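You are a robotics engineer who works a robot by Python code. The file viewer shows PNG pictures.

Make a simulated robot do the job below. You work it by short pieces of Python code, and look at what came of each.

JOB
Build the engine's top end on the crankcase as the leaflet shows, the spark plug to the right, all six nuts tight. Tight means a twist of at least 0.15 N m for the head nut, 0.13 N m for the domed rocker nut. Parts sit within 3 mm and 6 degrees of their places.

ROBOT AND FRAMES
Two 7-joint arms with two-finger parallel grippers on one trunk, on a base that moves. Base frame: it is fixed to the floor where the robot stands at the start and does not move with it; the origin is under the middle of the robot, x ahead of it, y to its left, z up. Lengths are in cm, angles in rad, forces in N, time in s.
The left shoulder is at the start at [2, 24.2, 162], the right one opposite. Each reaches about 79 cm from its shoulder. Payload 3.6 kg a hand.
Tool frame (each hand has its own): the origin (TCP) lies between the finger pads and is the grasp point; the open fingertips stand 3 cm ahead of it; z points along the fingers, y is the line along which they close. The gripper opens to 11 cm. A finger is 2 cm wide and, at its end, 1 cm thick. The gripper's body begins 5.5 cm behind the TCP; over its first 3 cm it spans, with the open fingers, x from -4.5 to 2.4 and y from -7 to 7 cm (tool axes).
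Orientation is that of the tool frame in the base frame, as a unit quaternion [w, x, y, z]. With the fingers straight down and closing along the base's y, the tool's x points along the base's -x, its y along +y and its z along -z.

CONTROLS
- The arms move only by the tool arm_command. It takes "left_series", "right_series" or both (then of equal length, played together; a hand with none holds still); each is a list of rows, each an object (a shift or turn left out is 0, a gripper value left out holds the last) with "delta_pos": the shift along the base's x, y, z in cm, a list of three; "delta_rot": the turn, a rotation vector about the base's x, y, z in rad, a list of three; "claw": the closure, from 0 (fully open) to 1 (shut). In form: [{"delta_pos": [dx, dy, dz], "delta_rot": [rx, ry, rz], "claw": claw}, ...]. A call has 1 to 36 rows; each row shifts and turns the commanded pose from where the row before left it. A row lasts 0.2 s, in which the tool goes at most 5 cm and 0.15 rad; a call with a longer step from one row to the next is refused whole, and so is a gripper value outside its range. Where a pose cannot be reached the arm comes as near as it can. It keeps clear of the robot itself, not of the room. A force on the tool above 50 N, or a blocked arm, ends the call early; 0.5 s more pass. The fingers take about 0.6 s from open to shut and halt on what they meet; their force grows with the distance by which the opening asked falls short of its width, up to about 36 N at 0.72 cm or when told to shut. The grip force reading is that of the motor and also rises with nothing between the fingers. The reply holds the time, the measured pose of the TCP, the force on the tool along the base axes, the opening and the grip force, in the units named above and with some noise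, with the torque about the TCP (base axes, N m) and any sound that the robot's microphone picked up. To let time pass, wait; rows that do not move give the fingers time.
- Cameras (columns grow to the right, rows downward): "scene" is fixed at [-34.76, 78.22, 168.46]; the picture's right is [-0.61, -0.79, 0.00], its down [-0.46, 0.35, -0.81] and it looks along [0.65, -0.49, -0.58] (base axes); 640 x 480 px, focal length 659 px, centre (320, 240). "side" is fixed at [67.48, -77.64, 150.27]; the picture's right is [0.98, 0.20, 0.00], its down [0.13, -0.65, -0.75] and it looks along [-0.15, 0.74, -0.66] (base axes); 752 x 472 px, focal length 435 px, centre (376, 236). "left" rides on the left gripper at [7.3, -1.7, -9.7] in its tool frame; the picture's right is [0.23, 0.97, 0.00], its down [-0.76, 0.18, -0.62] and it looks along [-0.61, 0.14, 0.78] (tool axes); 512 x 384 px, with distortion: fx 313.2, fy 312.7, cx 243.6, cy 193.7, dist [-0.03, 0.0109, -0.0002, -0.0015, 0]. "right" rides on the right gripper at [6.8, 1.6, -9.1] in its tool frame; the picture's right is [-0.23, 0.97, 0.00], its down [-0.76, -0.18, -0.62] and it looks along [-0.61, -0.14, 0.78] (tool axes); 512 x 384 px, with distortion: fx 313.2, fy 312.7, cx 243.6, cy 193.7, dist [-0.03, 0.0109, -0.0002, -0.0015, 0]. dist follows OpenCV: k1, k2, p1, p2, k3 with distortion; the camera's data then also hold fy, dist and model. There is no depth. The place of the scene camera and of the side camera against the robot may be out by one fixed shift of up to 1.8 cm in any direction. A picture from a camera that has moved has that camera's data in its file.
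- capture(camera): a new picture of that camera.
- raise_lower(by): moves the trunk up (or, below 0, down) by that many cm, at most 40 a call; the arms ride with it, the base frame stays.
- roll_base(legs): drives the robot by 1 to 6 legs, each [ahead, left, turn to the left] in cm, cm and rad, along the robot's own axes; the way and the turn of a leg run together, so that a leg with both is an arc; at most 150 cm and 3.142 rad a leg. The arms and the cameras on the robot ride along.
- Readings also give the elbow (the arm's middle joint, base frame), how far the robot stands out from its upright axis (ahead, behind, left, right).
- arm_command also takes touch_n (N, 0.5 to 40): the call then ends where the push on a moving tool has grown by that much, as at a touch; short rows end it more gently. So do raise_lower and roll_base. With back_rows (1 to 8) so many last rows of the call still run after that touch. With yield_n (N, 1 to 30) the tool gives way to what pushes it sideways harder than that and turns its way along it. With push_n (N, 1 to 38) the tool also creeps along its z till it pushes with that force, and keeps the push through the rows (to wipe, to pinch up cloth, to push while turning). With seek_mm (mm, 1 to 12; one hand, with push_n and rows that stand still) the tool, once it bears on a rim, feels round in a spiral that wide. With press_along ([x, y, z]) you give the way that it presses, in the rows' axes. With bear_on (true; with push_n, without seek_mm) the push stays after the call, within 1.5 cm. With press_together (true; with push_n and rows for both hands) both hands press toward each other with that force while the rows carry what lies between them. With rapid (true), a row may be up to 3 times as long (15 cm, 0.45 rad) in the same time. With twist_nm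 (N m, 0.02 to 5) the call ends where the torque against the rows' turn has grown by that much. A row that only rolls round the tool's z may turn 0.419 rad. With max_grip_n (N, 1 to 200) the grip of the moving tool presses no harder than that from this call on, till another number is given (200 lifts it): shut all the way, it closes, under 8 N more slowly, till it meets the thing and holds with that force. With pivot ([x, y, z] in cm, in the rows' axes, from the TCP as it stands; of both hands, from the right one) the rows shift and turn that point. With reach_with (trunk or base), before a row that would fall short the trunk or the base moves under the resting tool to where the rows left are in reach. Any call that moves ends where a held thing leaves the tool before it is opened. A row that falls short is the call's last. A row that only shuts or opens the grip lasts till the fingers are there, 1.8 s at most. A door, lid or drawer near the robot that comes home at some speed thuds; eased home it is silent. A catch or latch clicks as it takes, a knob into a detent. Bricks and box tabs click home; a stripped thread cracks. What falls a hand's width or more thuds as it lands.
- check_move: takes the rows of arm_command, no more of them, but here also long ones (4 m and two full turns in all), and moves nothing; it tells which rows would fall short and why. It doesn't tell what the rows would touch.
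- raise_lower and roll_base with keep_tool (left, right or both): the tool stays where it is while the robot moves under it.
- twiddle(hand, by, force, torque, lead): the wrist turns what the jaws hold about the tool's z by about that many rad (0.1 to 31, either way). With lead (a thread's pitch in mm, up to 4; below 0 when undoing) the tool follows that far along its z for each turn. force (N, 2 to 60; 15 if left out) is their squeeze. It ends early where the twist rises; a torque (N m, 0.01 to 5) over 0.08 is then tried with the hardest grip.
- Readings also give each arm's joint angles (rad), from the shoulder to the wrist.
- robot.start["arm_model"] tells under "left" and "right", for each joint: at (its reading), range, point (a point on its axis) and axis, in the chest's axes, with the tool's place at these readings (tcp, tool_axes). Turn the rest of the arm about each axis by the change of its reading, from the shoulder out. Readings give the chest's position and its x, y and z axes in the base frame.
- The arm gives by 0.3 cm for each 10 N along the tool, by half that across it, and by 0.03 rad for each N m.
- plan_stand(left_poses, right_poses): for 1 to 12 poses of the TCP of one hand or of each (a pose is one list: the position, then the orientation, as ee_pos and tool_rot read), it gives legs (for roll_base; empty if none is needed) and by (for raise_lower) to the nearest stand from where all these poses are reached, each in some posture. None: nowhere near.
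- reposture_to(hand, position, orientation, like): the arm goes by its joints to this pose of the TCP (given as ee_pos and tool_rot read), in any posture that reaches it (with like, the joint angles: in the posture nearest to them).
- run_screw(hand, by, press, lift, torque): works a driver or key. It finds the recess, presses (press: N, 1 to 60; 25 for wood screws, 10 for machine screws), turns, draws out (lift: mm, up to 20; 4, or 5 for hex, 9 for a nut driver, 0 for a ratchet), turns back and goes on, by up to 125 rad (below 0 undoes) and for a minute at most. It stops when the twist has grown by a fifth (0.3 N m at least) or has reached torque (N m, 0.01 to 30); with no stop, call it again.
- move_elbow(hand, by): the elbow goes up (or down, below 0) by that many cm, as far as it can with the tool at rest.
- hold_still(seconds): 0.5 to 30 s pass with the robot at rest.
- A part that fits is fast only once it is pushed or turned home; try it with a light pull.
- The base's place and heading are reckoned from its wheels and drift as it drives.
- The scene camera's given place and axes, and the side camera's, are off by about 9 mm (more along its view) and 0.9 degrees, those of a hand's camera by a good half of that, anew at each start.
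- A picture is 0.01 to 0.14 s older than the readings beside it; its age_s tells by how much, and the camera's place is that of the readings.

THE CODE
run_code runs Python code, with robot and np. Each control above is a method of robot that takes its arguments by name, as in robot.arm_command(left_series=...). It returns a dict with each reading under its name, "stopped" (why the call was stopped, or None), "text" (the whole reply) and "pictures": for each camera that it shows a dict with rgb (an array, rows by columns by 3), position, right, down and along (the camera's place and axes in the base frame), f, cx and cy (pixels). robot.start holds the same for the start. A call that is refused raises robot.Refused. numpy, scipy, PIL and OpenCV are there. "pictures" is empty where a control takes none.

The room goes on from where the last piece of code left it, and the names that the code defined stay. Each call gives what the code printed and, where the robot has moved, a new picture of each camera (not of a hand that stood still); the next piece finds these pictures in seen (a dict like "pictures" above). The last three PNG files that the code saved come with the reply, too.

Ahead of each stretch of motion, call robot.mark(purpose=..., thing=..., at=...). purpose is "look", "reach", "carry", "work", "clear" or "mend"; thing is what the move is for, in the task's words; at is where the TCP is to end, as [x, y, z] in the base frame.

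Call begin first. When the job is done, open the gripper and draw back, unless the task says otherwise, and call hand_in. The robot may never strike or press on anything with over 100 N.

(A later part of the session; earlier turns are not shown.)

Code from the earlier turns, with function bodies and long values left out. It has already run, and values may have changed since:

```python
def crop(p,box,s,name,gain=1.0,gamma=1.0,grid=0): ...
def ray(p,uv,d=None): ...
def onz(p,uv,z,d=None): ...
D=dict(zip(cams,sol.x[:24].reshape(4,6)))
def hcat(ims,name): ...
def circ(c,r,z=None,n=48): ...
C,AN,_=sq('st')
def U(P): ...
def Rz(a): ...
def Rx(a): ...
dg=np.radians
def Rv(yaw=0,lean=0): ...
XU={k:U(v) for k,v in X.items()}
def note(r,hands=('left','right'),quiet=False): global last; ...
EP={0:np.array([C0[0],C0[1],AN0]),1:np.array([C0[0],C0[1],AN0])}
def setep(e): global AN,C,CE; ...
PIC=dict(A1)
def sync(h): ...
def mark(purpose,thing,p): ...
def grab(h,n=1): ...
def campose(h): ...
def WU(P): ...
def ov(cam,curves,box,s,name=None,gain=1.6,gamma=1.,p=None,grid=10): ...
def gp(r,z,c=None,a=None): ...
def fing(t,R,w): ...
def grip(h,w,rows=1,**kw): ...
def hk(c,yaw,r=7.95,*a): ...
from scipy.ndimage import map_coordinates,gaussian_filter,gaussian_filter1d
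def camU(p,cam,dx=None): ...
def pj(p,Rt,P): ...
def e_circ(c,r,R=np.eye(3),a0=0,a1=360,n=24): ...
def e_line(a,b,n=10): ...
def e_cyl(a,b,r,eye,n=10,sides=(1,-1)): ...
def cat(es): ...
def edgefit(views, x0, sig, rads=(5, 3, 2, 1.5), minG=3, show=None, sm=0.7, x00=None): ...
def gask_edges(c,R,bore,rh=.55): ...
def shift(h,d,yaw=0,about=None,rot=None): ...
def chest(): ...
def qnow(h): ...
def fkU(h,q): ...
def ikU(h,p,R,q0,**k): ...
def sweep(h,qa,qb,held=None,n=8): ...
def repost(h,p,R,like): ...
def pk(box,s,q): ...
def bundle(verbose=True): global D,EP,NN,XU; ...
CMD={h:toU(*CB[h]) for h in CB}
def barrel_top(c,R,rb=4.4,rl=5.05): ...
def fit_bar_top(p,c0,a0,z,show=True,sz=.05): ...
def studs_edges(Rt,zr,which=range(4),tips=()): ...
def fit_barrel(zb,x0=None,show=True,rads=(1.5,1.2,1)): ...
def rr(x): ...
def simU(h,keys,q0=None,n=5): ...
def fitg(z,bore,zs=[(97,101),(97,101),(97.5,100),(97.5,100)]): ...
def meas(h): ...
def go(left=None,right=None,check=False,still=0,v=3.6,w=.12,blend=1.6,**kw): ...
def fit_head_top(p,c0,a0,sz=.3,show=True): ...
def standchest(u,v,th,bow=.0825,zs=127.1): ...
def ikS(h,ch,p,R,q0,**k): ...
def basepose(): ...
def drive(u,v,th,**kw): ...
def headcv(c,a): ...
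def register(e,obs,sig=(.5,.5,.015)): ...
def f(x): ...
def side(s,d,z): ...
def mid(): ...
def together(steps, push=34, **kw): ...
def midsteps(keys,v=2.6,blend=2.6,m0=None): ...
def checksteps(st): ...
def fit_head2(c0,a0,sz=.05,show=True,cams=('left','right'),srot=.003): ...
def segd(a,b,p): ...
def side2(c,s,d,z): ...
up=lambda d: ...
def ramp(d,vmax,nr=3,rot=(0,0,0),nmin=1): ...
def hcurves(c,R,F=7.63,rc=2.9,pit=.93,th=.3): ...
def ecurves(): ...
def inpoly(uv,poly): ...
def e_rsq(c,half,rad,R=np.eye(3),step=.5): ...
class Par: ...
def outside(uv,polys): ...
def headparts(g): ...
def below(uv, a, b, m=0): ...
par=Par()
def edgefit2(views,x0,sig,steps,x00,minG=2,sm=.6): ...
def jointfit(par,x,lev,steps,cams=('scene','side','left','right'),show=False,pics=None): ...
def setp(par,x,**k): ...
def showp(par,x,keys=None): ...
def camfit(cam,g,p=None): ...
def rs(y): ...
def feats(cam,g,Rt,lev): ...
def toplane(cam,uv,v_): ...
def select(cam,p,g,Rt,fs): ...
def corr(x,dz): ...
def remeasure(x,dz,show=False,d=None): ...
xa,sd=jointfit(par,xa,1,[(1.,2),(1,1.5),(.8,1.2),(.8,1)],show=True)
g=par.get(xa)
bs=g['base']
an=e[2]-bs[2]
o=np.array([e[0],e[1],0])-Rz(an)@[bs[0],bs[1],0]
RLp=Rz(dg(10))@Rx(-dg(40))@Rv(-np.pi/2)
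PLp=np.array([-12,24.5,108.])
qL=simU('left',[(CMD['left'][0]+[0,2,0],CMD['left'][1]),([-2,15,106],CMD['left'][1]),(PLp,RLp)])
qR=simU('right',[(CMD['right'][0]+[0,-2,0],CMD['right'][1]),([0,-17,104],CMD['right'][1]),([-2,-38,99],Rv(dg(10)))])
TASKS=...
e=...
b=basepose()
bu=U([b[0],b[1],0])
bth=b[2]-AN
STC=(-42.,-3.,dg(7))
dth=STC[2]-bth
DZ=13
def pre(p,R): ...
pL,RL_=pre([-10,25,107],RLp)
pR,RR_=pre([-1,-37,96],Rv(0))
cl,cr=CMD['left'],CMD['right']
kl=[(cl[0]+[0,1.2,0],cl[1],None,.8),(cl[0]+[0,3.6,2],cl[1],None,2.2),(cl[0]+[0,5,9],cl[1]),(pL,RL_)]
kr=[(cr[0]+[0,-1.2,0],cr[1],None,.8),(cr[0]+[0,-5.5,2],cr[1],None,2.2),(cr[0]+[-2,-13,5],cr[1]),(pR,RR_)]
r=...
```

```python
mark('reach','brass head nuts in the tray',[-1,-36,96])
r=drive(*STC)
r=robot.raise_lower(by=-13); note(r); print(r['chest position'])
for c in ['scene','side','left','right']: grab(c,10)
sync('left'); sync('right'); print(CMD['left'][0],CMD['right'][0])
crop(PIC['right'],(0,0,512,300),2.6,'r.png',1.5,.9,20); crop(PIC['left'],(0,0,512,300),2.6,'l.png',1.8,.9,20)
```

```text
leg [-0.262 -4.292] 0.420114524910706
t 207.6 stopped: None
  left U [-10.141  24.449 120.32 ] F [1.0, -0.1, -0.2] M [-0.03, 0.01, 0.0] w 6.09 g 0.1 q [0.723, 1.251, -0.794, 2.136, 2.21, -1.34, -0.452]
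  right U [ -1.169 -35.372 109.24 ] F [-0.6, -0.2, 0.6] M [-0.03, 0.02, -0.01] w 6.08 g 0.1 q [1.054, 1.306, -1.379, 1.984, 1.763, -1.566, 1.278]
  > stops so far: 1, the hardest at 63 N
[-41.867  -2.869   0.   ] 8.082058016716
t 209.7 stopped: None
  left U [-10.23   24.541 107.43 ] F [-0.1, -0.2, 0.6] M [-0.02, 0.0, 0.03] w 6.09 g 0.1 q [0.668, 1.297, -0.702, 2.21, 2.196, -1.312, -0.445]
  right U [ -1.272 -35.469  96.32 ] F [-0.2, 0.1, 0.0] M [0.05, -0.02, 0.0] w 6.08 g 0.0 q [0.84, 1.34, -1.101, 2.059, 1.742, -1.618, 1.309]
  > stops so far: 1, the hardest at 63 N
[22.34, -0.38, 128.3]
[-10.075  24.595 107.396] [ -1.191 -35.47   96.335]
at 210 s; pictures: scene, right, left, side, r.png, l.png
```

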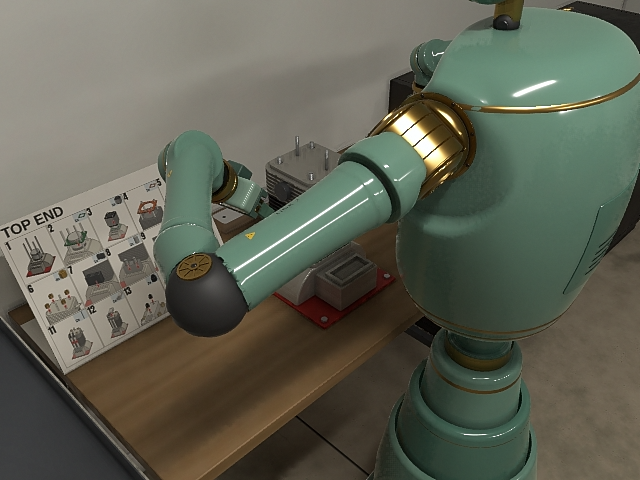

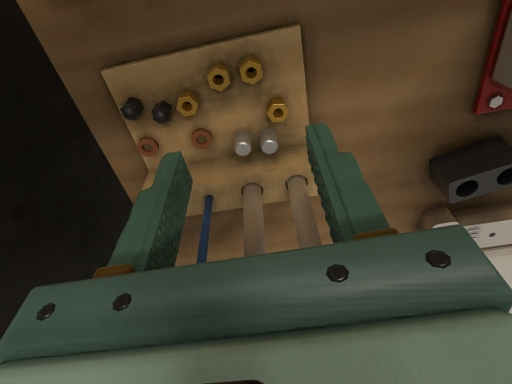

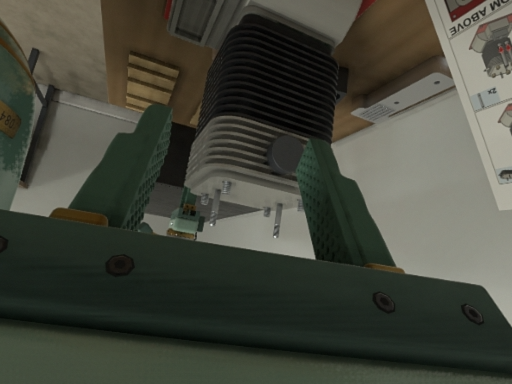

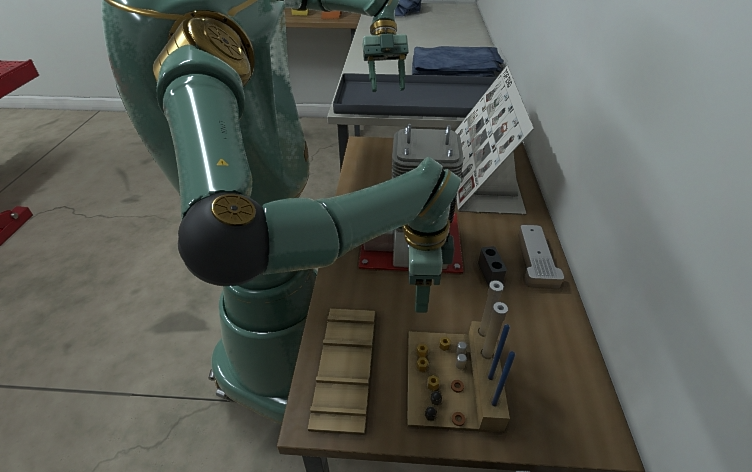

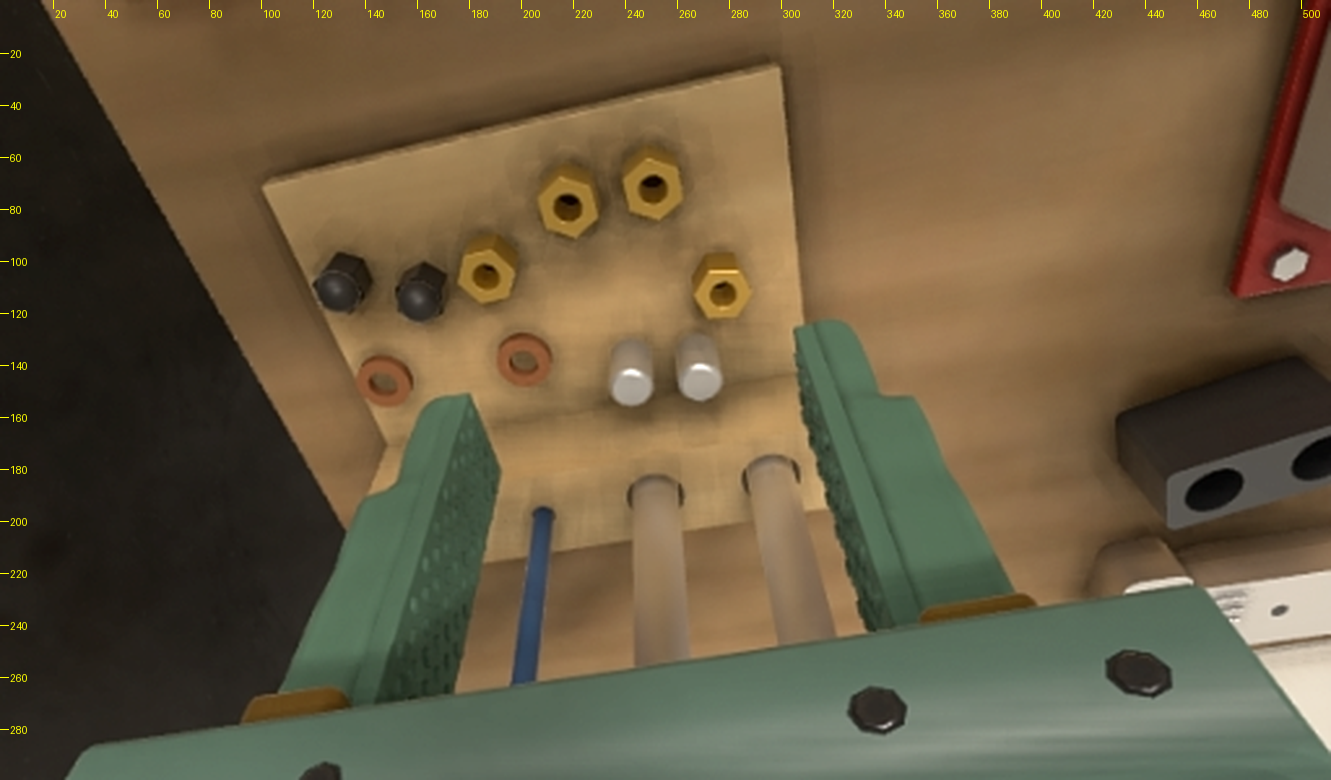

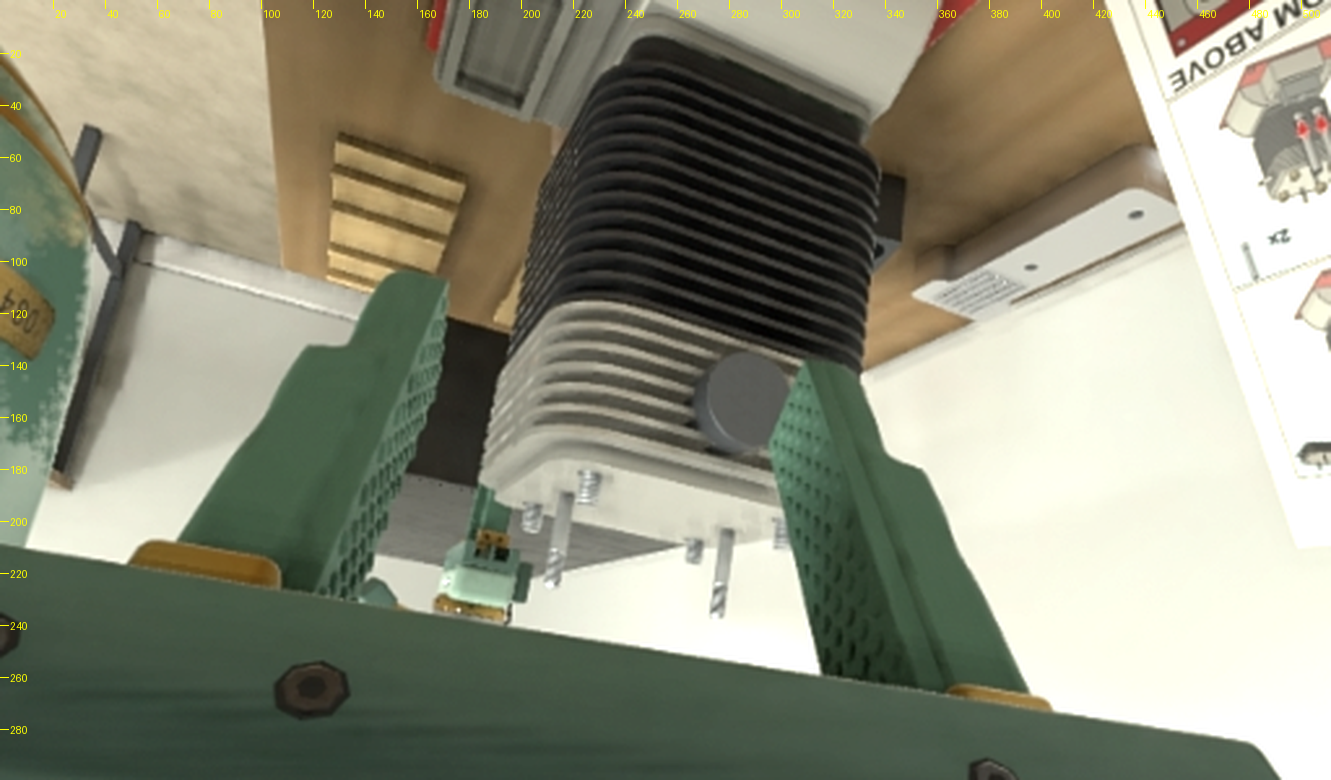

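```python
hcat([crop(PIC['left'],(192,170,308,245),11,None,1.7,1,10)],'a.png')
crop(PIC['right'],(110,45,300,165),7,'b.png',1.6,.9,10)
for k in ['n1','n2','n3','n4','d1','d2','tp1','tp2','se1','se2','trNL','trNR','bFR','bkR']:
    print(k,pj(PIC['right'],camU(PIC['right'],'right'),np.array([XU[k]]))[0])
for k in ['stFL','stFR','stNL','stNR','pkNR','pkFR']:
    print(k,pj(PIC['left'],camU(PIC['left'],'left'),np.array([XU[k]]))[0])
```

```text
n1 [275.88  112.814]
n2 [249.512  72.145]
n3 [216.537  79.108]
n4 [184.78  105.473]
d1 [158.252 117.183]
d2 [126.299 113.222]
tp1 [267.581 146.298]
tp2 [241.026 148.661]
se1 [199.713 138.601]
se2 [145.8   146.587]
trNL [298.429  25.449]
trNR [99.104 71.329]
bFR [494.809 102.253]
bkR [465.123 188.885]
stFL [298.312 210.425]
stFR [264.201 216.109]
stNL [223.856 193.491]
stNR [202.268 202.936]
pkNR [167.727  34.279]
pkFR [202.331  47.421]
at 210 s; pictures: a.png, b.png
```

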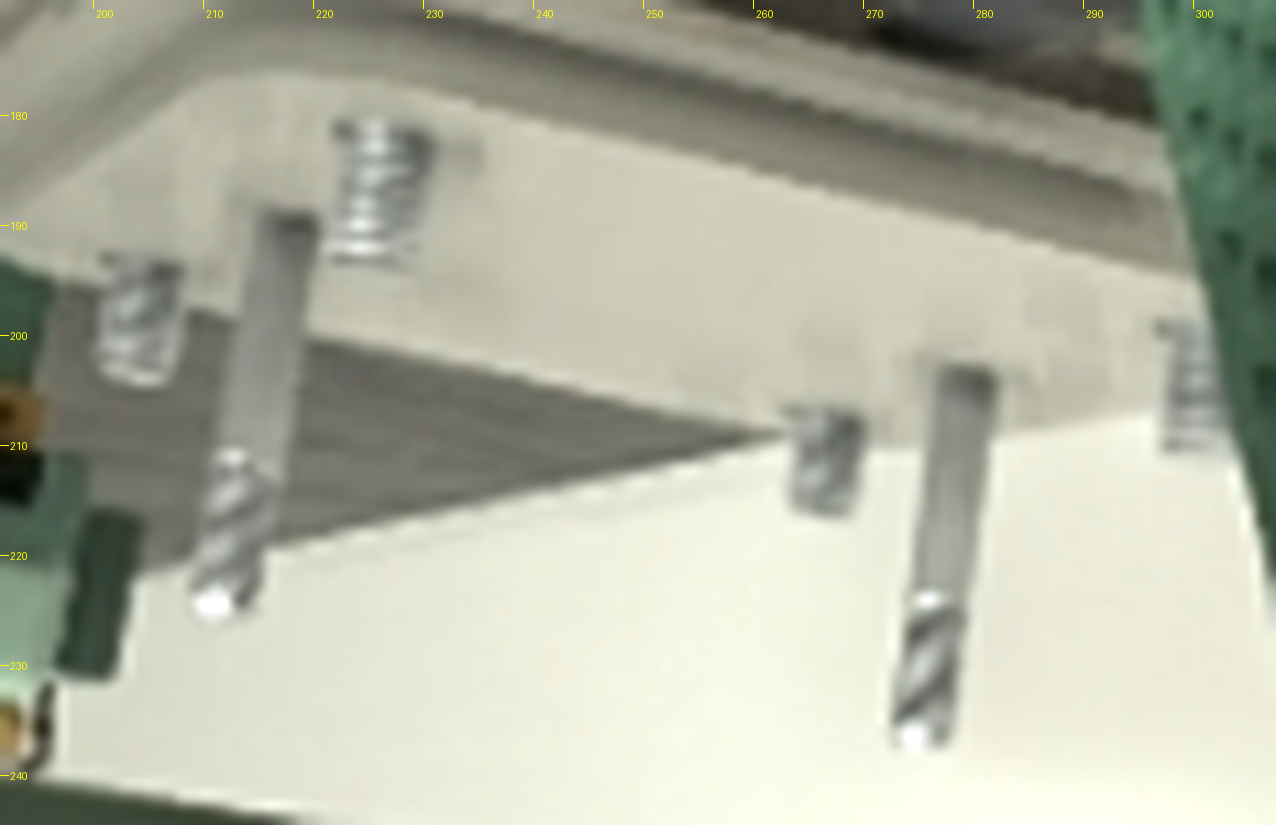

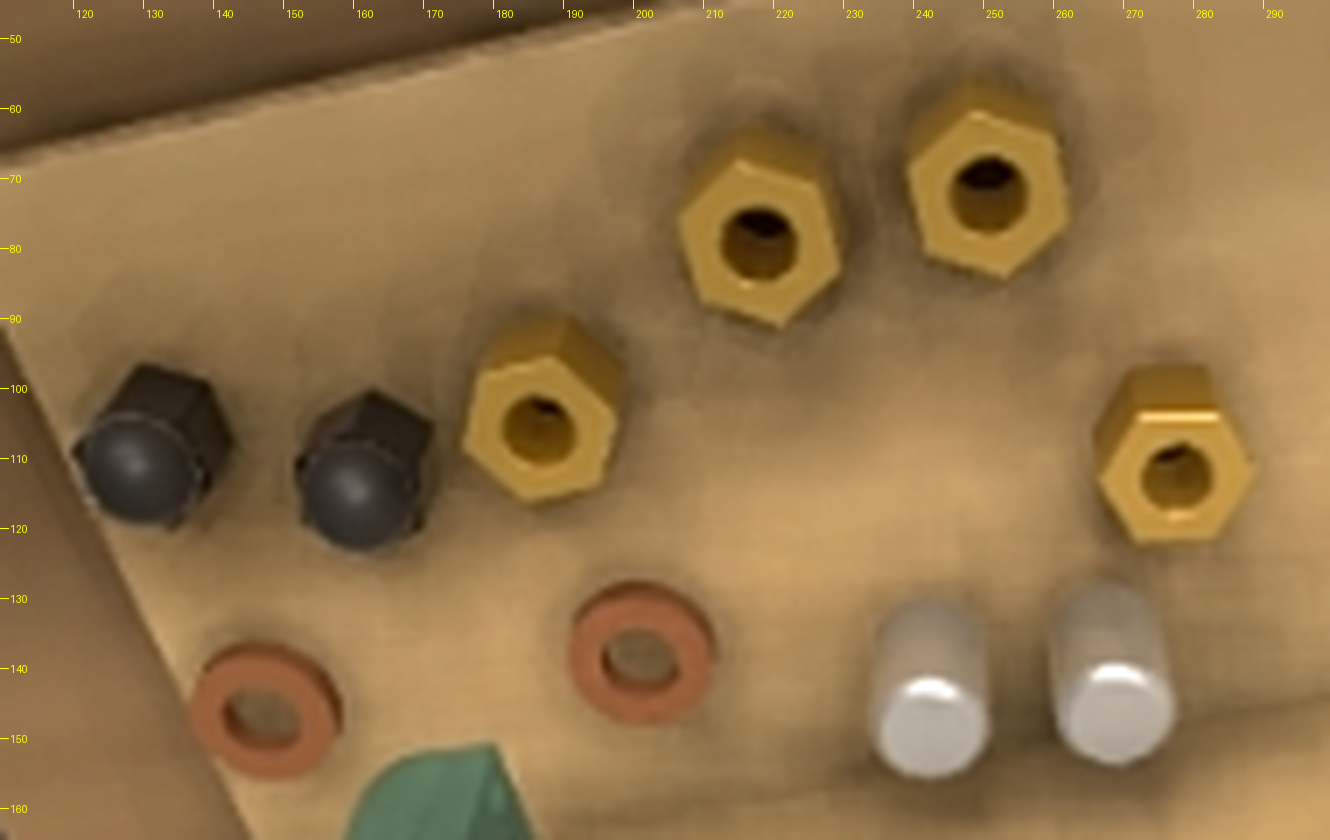

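```python
register(4,[('right',PIC['right'],[(XU['n1'],(277.5,112.4)),(XU['n2'],(250.8,72.2)),(XU['n3'],(218,79.3)),(XU['n4'],(186.7,105.8)),(XU['tp1'],(268.7,146.2)),(XU['tp2'],(242.5,148.4)),(XU['se1'],(201.3,138.7)),(XU['se2'],(147.3,146.8)),(XU['bFR'],(495.5,101.5))]),
            ('left',PIC['left'],[(XU['stNL'],(225,193.3)),(XU['stNR'],(203.8,203.5)),(XU['stFR'],(266,216.2))])])
sync('left'); sync('right'); H0=PIC['right']; H0['ep']=4; L0=PIC['left']; L0['ep']=4
def e_hex(c,af,a,R=np.eye(3),n=6,f=.75):
    es=[]
    for k in range(6):
        Q=R@Rz(a+k*np.pi/3); h=af/2*np.tan(np.pi/6)*f; es.append(e_line(c+Q@[af/2,-h,0],c+Q@[af/2,h,0],n))
    return cat(es)
def fit_nut(p,c0,cam='right',a0=None,af=1.7,sz=.02,rb=.5,show=None,rads=(3,2,1.2)):
    Rt=camU(p,cam)
    if a0 is None:
        im=gaussian_filter(p['rgb'].astype(float).sum(2),.7); gy,gx=np.gradient(im); gm=np.hypot(gx,gy); sc=[]
        for a in np.arange(0,60,2): uv=pj(p,Rt,e_hex(np.array(c0),af,dg(a))[0]); sc.append(map_coordinates(gm,[uv[:,1],uv[:,0]],order=1).mean())
        a0=dg(2*np.argmax(sc))
    f=lambda x:(Rt,)+cat([e_hex(x[:3],x[4],x[3]),e_circ(x[:3],x[5],n=18)])
    return edgefit([(p,f)],[c0[0],c0[1],c0[2],a0,af,rb],[.3,.3,sz,.2,.1,.05],rads=rads,minG=2,show=show)[0]
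NUT={}
for k in ['n1','n2','n3','n4']:
    NUT[k]=fit_nut(H0,XU[k]); print(k,NUT[k][:3],np.degrees(NUT[k][3]),NUT[k][4:])
cv=[np.array([NUT[k][:3]+Rz(NUT[k][3]+np.pi/6+i*np.pi/3)@[NUT[k][4]/np.sqrt(3),0,0]+[0,0,dz] for i in range(7)]) for k in NUT for dz in (0,-1.93)]
ov('right',cv,(110,45,300,165),7,'b.png',1.6)
```

```text
epoch 4 [ 0.007  0.165  0.003  0.016  0.071 -0.032 -0.001  0.001  0.001 -0.031 -0.003  0.004  0.    -0.002  0.   ] max res px 0.43277212403609155
fit: n 54 med|r| 0.07 px
n1 [  4.7   -33.302  76.742] 50.24451270899995 [1.997 0.517]
fit: n 49 med|r| 0.21 px
n2 [  0.126 -35.227  76.729] -7.317642633369834 [1.98  0.517]
fit: n 54 med|r| 0.07 px
n3 [  0.126 -38.435  76.735] 30.19616108975301 [2.017 0.516]
fit: n 52 med|r| 0.24 px
n4 [  2.096 -42.241  76.733] 28.003803104716518 [2.007 0.52 ]
at 210 s; pictures: b.png
```

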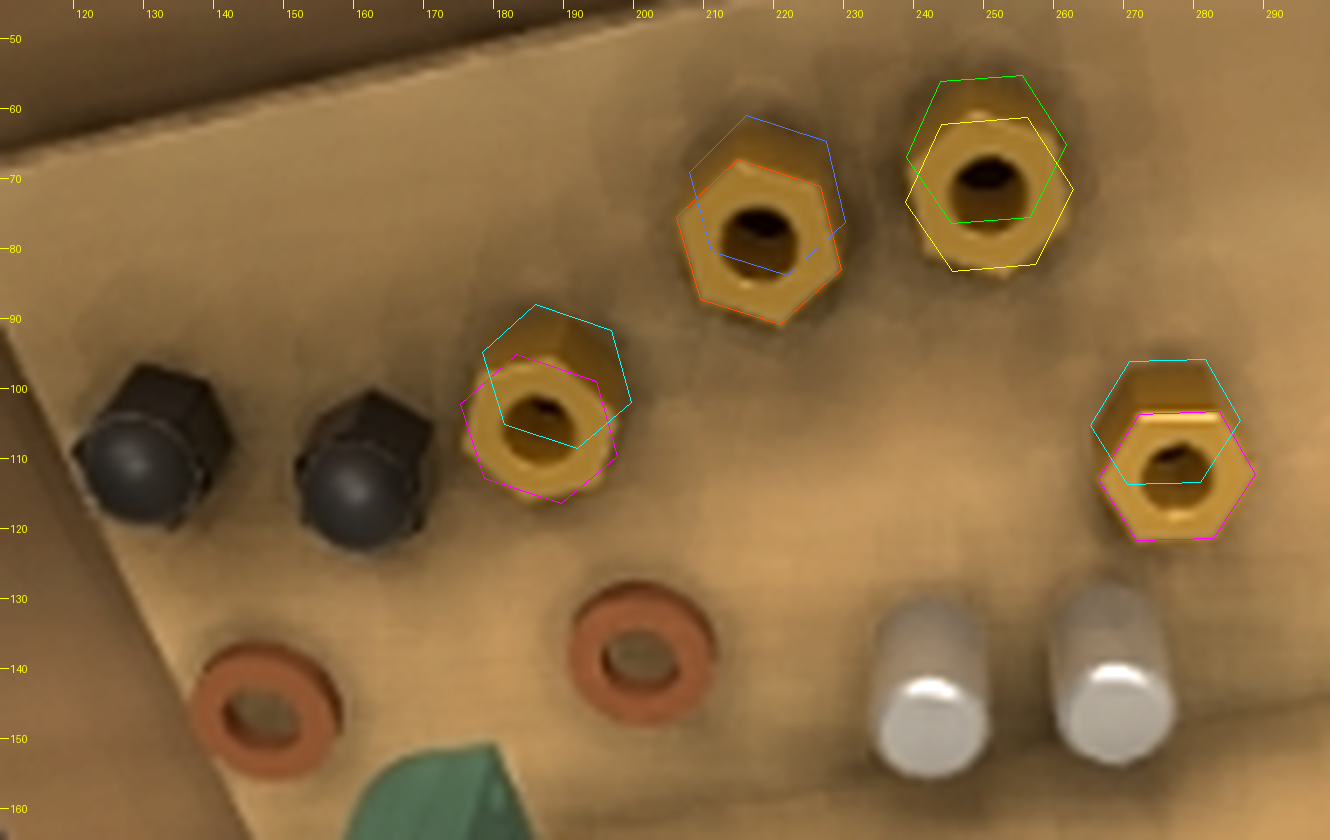

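```python
for k in ['n1','n2','n3','n4']:
    NUT[k]=fit_nut(H0,NUT[k][:3],af=2.0); print(k,NUT[k][:3],np.degrees(NUT[k][3]),NUT[k][4:])
def nutyaw(a,near): return near+((a+np.pi/6-near+np.pi/6)%(np.pi/3))-np.pi/6
def toolU(h='right',p=None):
    p=p or PIC[h]; return campose(h) if p is PIC[h] else None
k='n1'; yw=nutyaw(NUT[k][3],dg(20)); c=NUT[k][:3]
mark('reach','brass head nut 1',[c[0],c[1],78.15])
r=go(right=[([c[0]-.5,c[1],85],Rv(yw),2.9),([c[0],c[1],81.0],Rv(yw),2.9,2.2)],still=1)
grab('right',6); n_=fit_nut(PIC['right'],c,a0=NUT[k][3],af=2.0,rads=(6,3,1.5),show=[((150,60,350,220),5)]); p,R=campose('right'); print(n_,(n_[:3]-p)@R)
```

```text
fit: n 54 med|r| 0.06 px
n1 [  4.7   -33.302  76.742] 50.167761393754546 [1.999 0.517]
fit: n 54 med|r| 0.07 px
n2 [  0.119 -35.23   76.729] 30.50638486785638 [2.009 0.517]
fit: n 54 med|r| 0.07 px
n3 [  0.125 -38.435  76.735] 30.281476912029458 [2.018 0.516]
fit: n 54 med|r| 0.08 px
n4 [  2.094 -42.241  76.734] 0.6288713455295458 [2.023 0.52 ]
t 211.4 stopped: None
  right U [  4.545 -33.27   80.77 ] F [0.8, 0.6, -1.0] M [-0.01, 0.0, 0.0] w 2.85 g 0.0 q [0.723, 0.929, -1.148, 1.482, 1.473, -1.401, 0.717]
  > right joints allow a turn about the tool's z of: [2.269, -3.665]
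  > stops so far: 1, the hardest at 63 N
   right cam-pose [  4.605 -33.266  80.947] minus cmd [-0.095  0.036 -0.053] [ 0.002  0.004 -0.   ]
fit: n 14 med|r| 0.35 px
[  4.613 -33.269  76.742   0.426   2.526   0.411] [-0.017 -0.021  4.205]
at 211 s; pictures: scene, right, side, a.png
```

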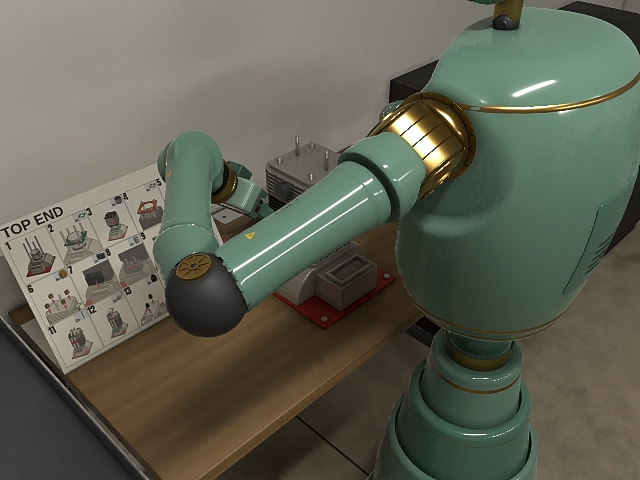

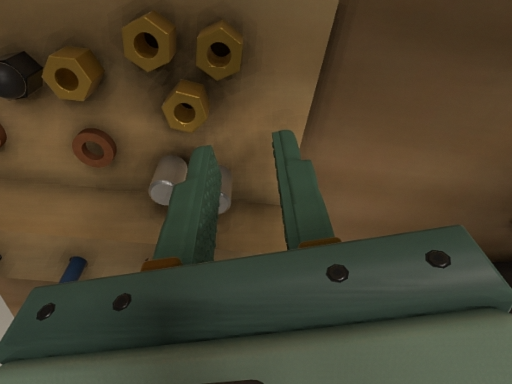

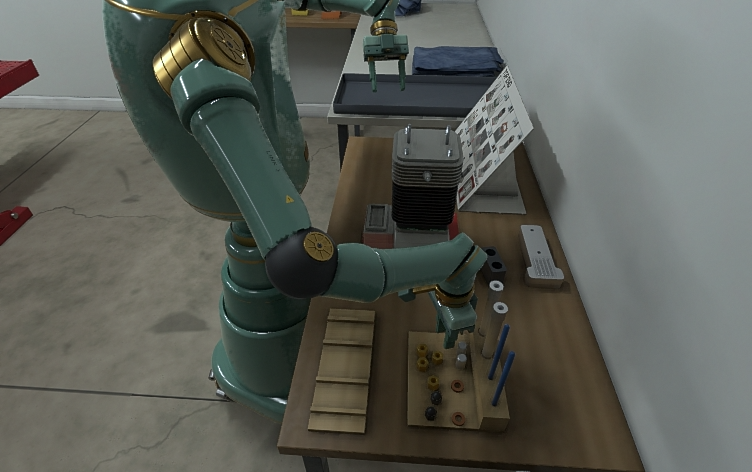

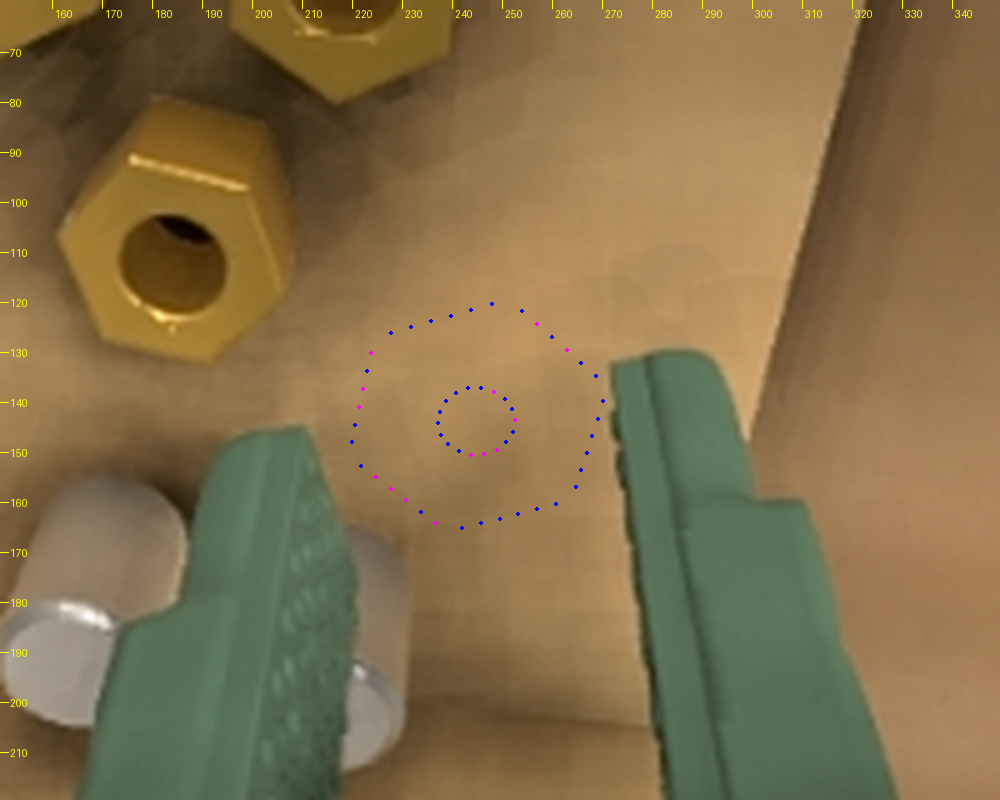

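```python
print(last['text'][-400:])
p=PIC['right']; c=U(onz(p,(184.3,112.3),76.73,D['right'])); print(c)
NUT['n1']=fit_nut(p,c,af=2.0)
for k in ['n2','n3','n4']: NUT[k]=fit_nut(p,NUT[k][:3],a0=NUT[k][3],af=2.0,rads=(5,3,1.5))
for k in NUT: print(k,NUT[k][:3],np.degrees(NUT[k][3]),NUT[k][4:])
cv=[np.array([NUT[k][:3]+Rz(NUT[k][3]+np.pi/6+i*np.pi/3)@[NUT[k][4]/np.sqrt(3),0,0]+[0,0,dz] for i in range(7)]) for k in NUT for dz in (0,-1.85)]+[circ(XU[k],.85) for k in ('tp1','tp2')]+[circ(XU['se1'],1.05),circ(XU['d1'],.9)]
ov('right',cv,(0,0,340,240),3.8,'b.png',1.6,grid=20)
grab('side',6); t=campose('right'); ov('side',[np.array([t[0]+t[1]@[x_,s*y_,z_] for x_,y_,z_ in [(-1,1.45,0),(-1,1.45,3),(1,1.45,3),(1,1.45,0)]]) for s in (1,-1)],(400,290,520,440),6,'a.png',1.5)
```

```text
01, 0.717]
right_elbow: [49.9, -42.09, 112.01]
right joints allow a turn about the tool's z of: [2.269, -3.665]
trunk travel left (down, up): [-39.4, 36.9]
robot x, y, heading: [19.68, -1.12, 0.27]
stands out: [47.9, 29.6, 61.0, 54.8]
chest position: [22.33, -0.39, 128.19]
chest axes: [[0.9619, 0.2626, -0.0763], [-0.2634, 0.9647, 0.0], [0.0736, 0.0201, 0.9971]]
stops so far: 1, the hardest at 63 N
[  3.222 -36.528  76.73 ]
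fit: n 54 med|r| 0.18 px
fit: n 52 med|r| 0.43 px
fit: n 53 med|r| 0.10 px
fit: n 53 med|r| 0.13 px
n1 [  3.225 -36.537  76.73 ] 51.7372042434164 [2.013 0.534]
n2 [  0.267 -35.044  76.729] 30.016605177095272 [1.965 0.542]
n3 [  0.239 -38.275  76.735] 30.507949485904653 [2.031 0.536]
n4 [  2.231 -42.108  76.734] 1.0014967804270904 [2.037 0.535]
at 211 s; pictures: b.png, a.png
```

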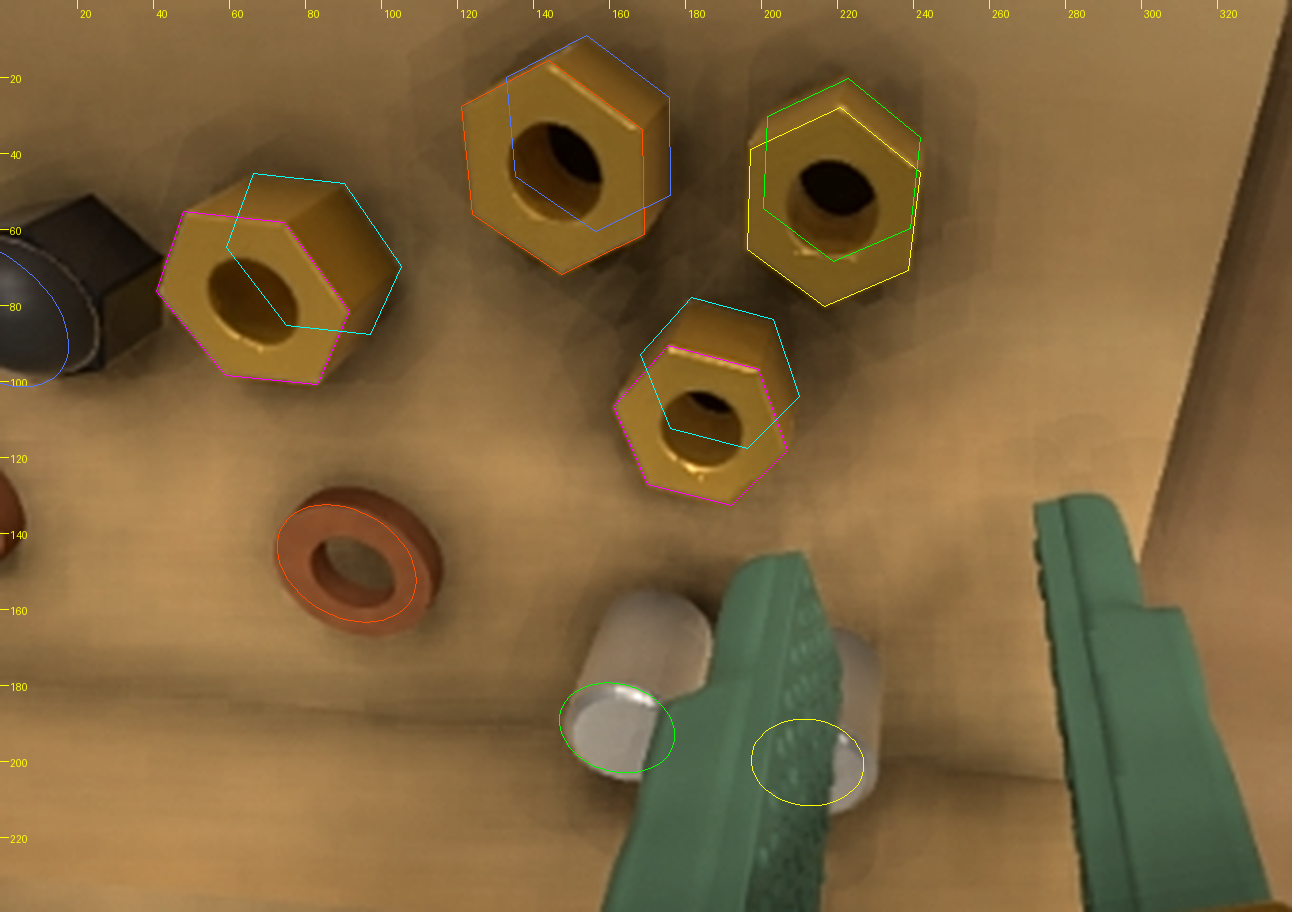

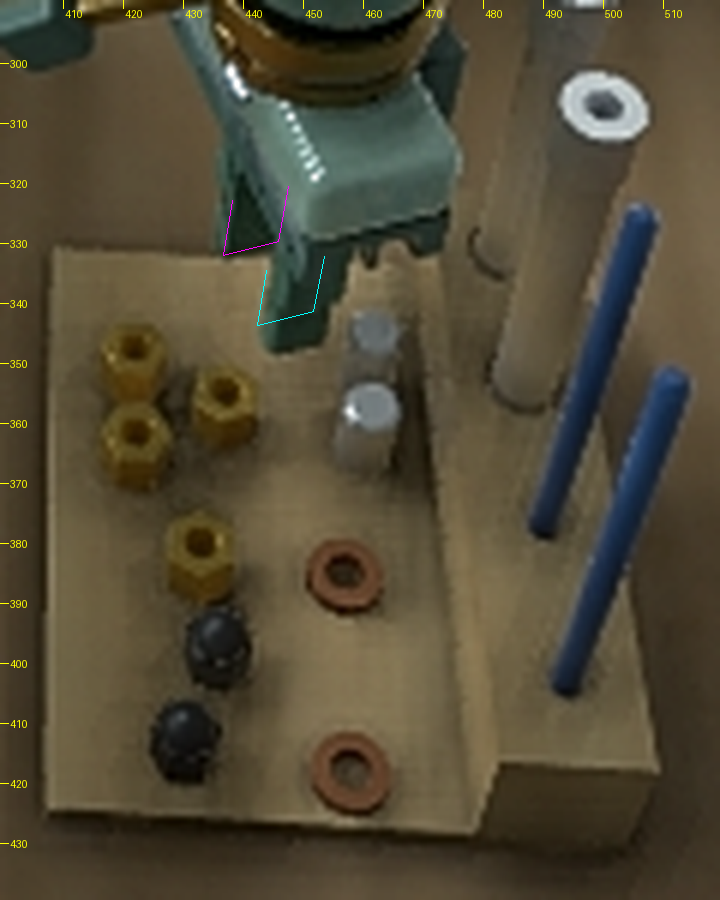

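```python
def fit_nut2(p,c0,a0,af=2.005,rads=(6,3,1.5),show=None,sz=.08,mask=None):
    Rt=camU(p,'right')
    def f(x):
        P,T=cat([e_hex(x[:3],x[4],x[3]),e_circ(x[:3],x[5],n=24)])
        return (Rt,P,T) if mask is None else (Rt,P[mask],T[mask])
    return edgefit([(p,f)],[c0[0],c0[1],c0[2],a0,af,.53],[.3,.3,sz,.2,.008,.02],rads=rads,minG=2,show=show)[0]
k='n3'; yw=nutyaw(NUT[k][3],dg(60)); c=NUT[k][:3]-[.08,.1,0]
mark('reach','brass head nut',[c[0],c[1],78.15])
r=go(right=[([2.4,-35.8,81.8],Rv((yw+dg(20))/2)),([c[0],c[1],80.8],Rv(yw))],v=2.2,still=2)
grab('right',6); n_=fit_nut2(PIC['right'],c,NUT[k][3],show=[((150,60,350,220),5)]); p,R=campose('right'); print(n_,(n_[:3]-p)@R)
```

```text
t 213.5 stopped: None
  right U [  0.23  -37.963  80.78 ] F [0.5, -1.0, -0.2] M [0.0, -0.01, 0.0] w 2.85 g 0.0 q [0.625, 1.105, -1.155, 1.609, 1.452, -1.271, -0.042]
  > right joints allow a turn about the tool's z of: [2.967, -2.967]
  > stops so far: 1, the hardest at 63 N
   right cam-pose [  0.285 -38.206  80.861] minus cmd [0.126 0.17  0.061] [-0.001 -0.001  0.003]
fit: n 60 med|r| 0.11 px
[  0.219 -38.375  76.927   0.515   2.012   0.526] [ 0.179 -0.021  3.934]
at 214 s; pictures: scene, right, side, a.png
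```

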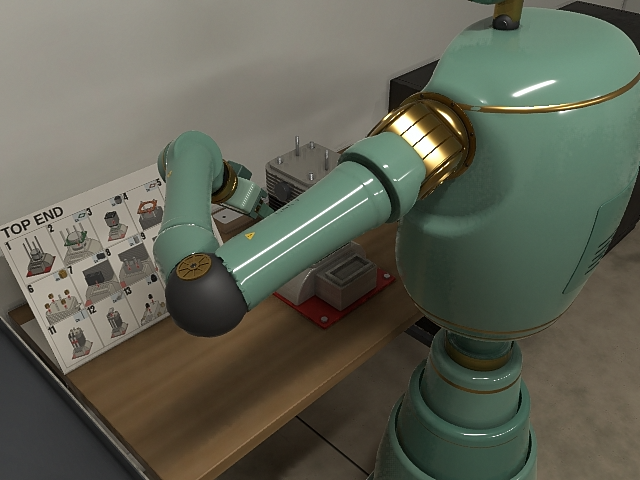

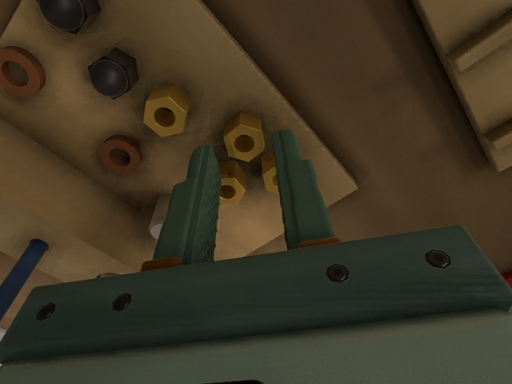

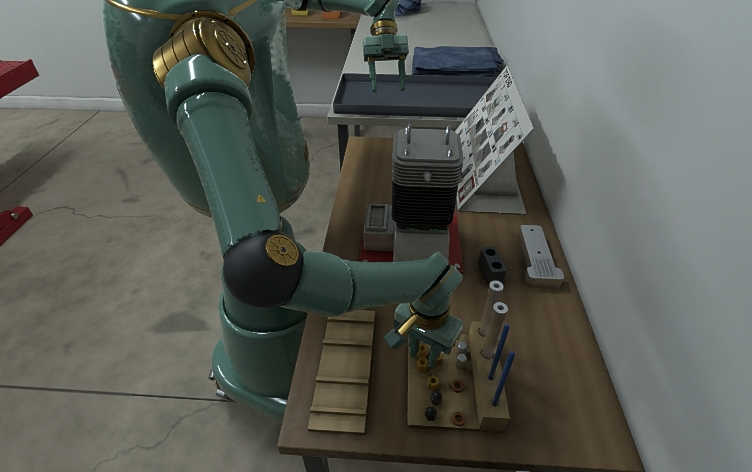

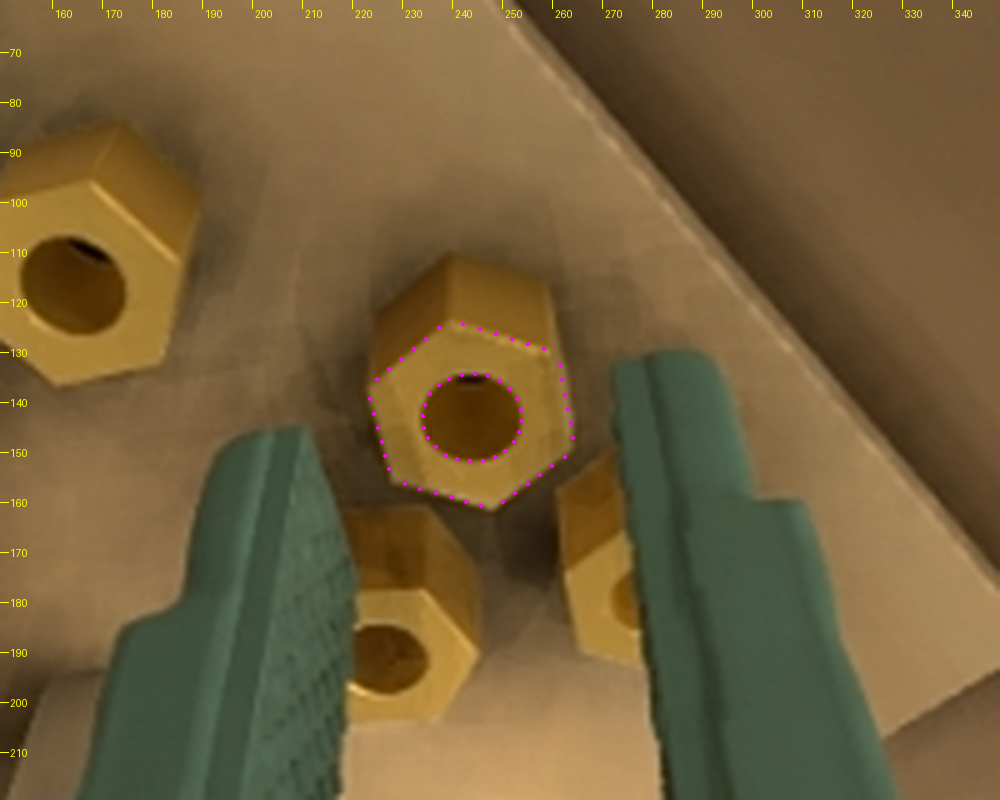

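```python
HV=PIC['right']
tg=shift('right',R@[.13,-.02,0]+[0,0,-2.65])
r=go(right=[(tg[0]+[0,0,1.5],tg[1],None,1.2),(tg[0],tg[1],None,1.2)],blend=1)
r=grip('right',1.6,max_grip_n=200)
grab('right',6); p,R=campose('right'); n2_=fit_nut2(PIC['right'],p+R@[.03,0,1.3],n_[3],show=[((170,90,330,240),6)],sz=.15); print(n2_,(n2_[:3]-p)@R)
```

```text
t 214.5 stopped: None
  right U [  0.229 -38.276  78.19 ] F [0.4, 0.1, 0.2] M [0.0, -0.03, 0.01] w 2.85 g 0.1 q [0.599, 1.052, -1.161, 1.518, 1.417, -1.213, -0.093]
  > right joints allow a turn about the tool's z of: [3.142, -2.793]
  > stops so far: 1, the hardest at 63 N
   right cam-pose [  0.213 -38.424  78.098] minus cmd [ 0.099  0.075 -0.052] [0.    0.001 0.002]
t 215.4 stopped: None
  right U [  0.025 -38.289  78.17 ] F [0.1, 0.3, -0.2] M [0.0, -0.01, 0.03] w 1.95 g 17.7 q [0.597, 1.054, -1.161, 1.522, 1.415, -1.213, -0.091]
  > right joints allow a turn about the tool's z of: [3.142, -2.793]
  > stops so far: 1, the hardest at 63 N
   right cam-pose [  0.205 -38.543  78.094] minus cmd [ 0.091 -0.044 -0.056] [0.002 0.002 0.001]
fit: n 54 med|r| 0.12 px
[  0.154 -38.548  76.903   0.533   2.007   0.524] [0.031 0.038 1.19 ]
at 215 s; pictures: scene, right, side, a.png
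```

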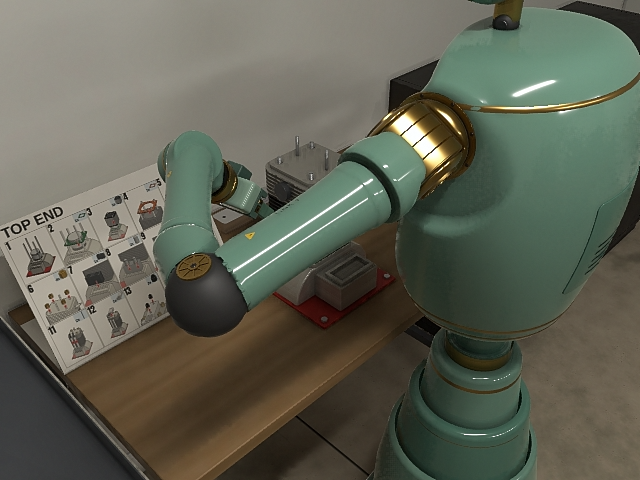

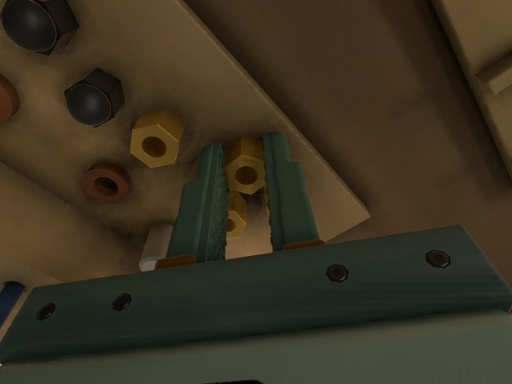

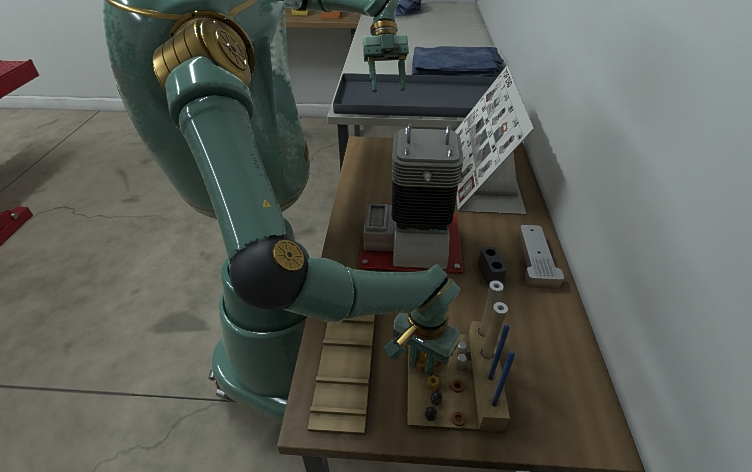

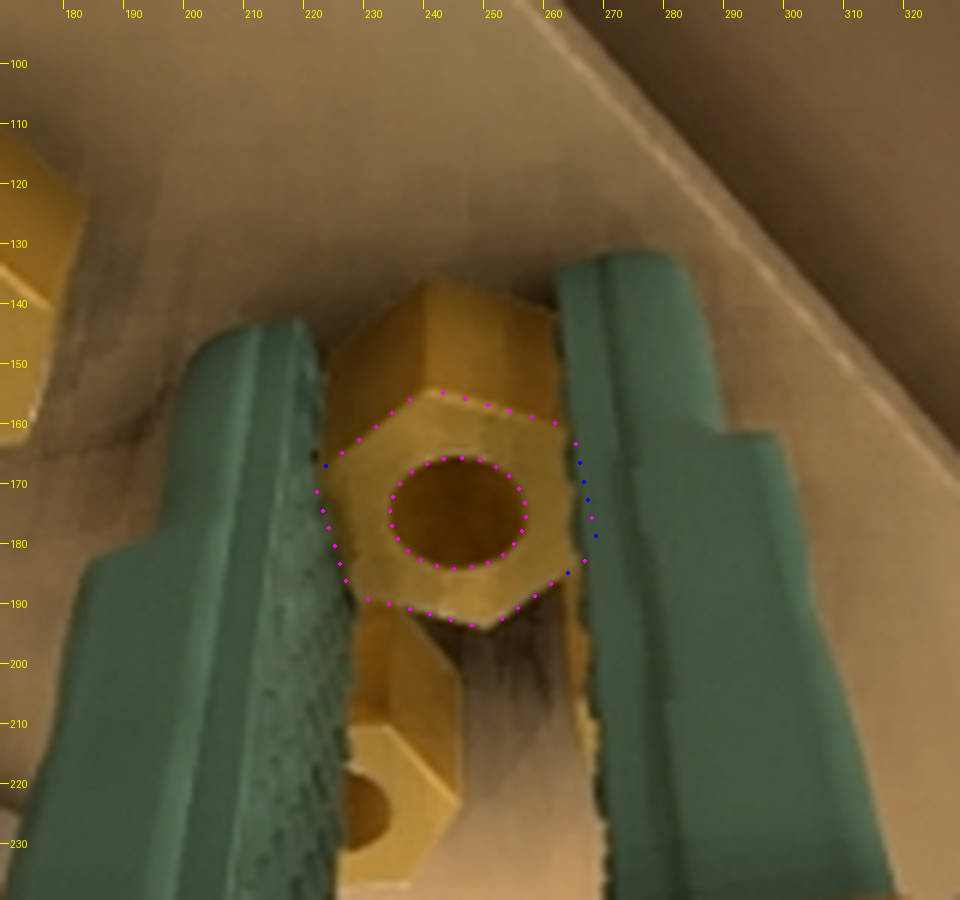

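```python
def tool_pt(uv,x=None,z=None,h='right',p=None):
    p=p or PIC[h]; t,v=ray(p,uv,D[h]); t=U(t); v=Rz(-AN)@v; o,R=campose(h); t=(t-o)@R; v=v@R
    return t+v*((x-t[0])/v[0] if x is not None else (z-t[2])/v[2])
print('top vertex',tool_pt((241,154.3),x=1.19),'bottom vertex',tool_pt((241.3,136),x=1.19),'tips',tool_pt((263,134),x=1.0),tool_pt((219,142.5),x=1.0))
SU={'FL':np.array([4.6,4.6]),'FR':np.array([4.6,-4.6]),'NL':np.array([-4.6,4.6]),'NR':np.array([-4.6,-4.6])}
s=SU['FL']; p0,R0=CMD['right']; Rs=Rv(dg(90))
keys=[(p0+[0,0,6],R0,None,2.6),([0.5,-31,103],Rv(dg(70))),([2,-14,113],Rv(dg(85))),([s[0],s[1]-1,113],Rs),([s[0],s[1],110.8],Rs,None,1.8)]
simU('right',keys)
mark('carry','brass head nut to the far left stud',[s[0],s[1],107])
r=go(right=keys,still=2)
for c in ('right','left'): grab(c,8)
crop(PIC['right'],(90,0,420,240),3.8,'a.png',1.8,.9,20)
```

```text
top vertex [1.19  0.077 1.166] bottom vertex [1.19  0.076 2.846] tips [1.    1.107 2.977] [ 1.    -1.098  3.   ]
[  0.1 -38.5  84.2] e 0.00 [ 0.65  1.17 -1.14  1.7   1.51 -1.33 -0.  ] el [-21. -52. 117.] wr [  0. -38. 103.]
[  0.5 -31.  103. ] e 0.00 [ 1.06  1.22 -1.09  2.08  2.   -1.95  0.36] el [-19. -53. 122.] wr [  0. -31. 122.]
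[  2. -14. 113.] e 0.00 [ 1.52  0.71 -1.28  1.96  2.37 -2.25  0.7 ] el [ -6. -41. 126.] wr [  2. -14. 132.]
[  4.6   3.6 113. ] e 0.00 [ 1.55  0.14 -1.32  1.44  2.26 -2.26  0.65] el [ -3. -24. 126.] wr [  5.   4. 132.]
[  4.6   4.6 110.8] e 0.00 [ 1.5   0.11 -1.31  1.42  2.18 -2.23  0.62] el [ -3. -23. 124.] wr [  5.   5. 130.]
t 220.4 stopped: None
  right U [  4.643   4.869 110.77 ] F [0.1, -0.1, -0.3] M [-0.02, -0.01, 0.01] w 1.95 g 17.3 q [1.499, 0.105, -1.3, 1.408, 2.19, -2.251, 0.635]
  > right joints allow a turn about the tool's z of: [3.142, -4.014]
  > stops so far: 1, the hardest at 63 N
   right cam-pose [  4.756   4.732 110.615] minus cmd [ 0.156  0.132 -0.185] [0.001 0.001 0.001]
at 220 s; pictures: scene, right, side, a.png
```

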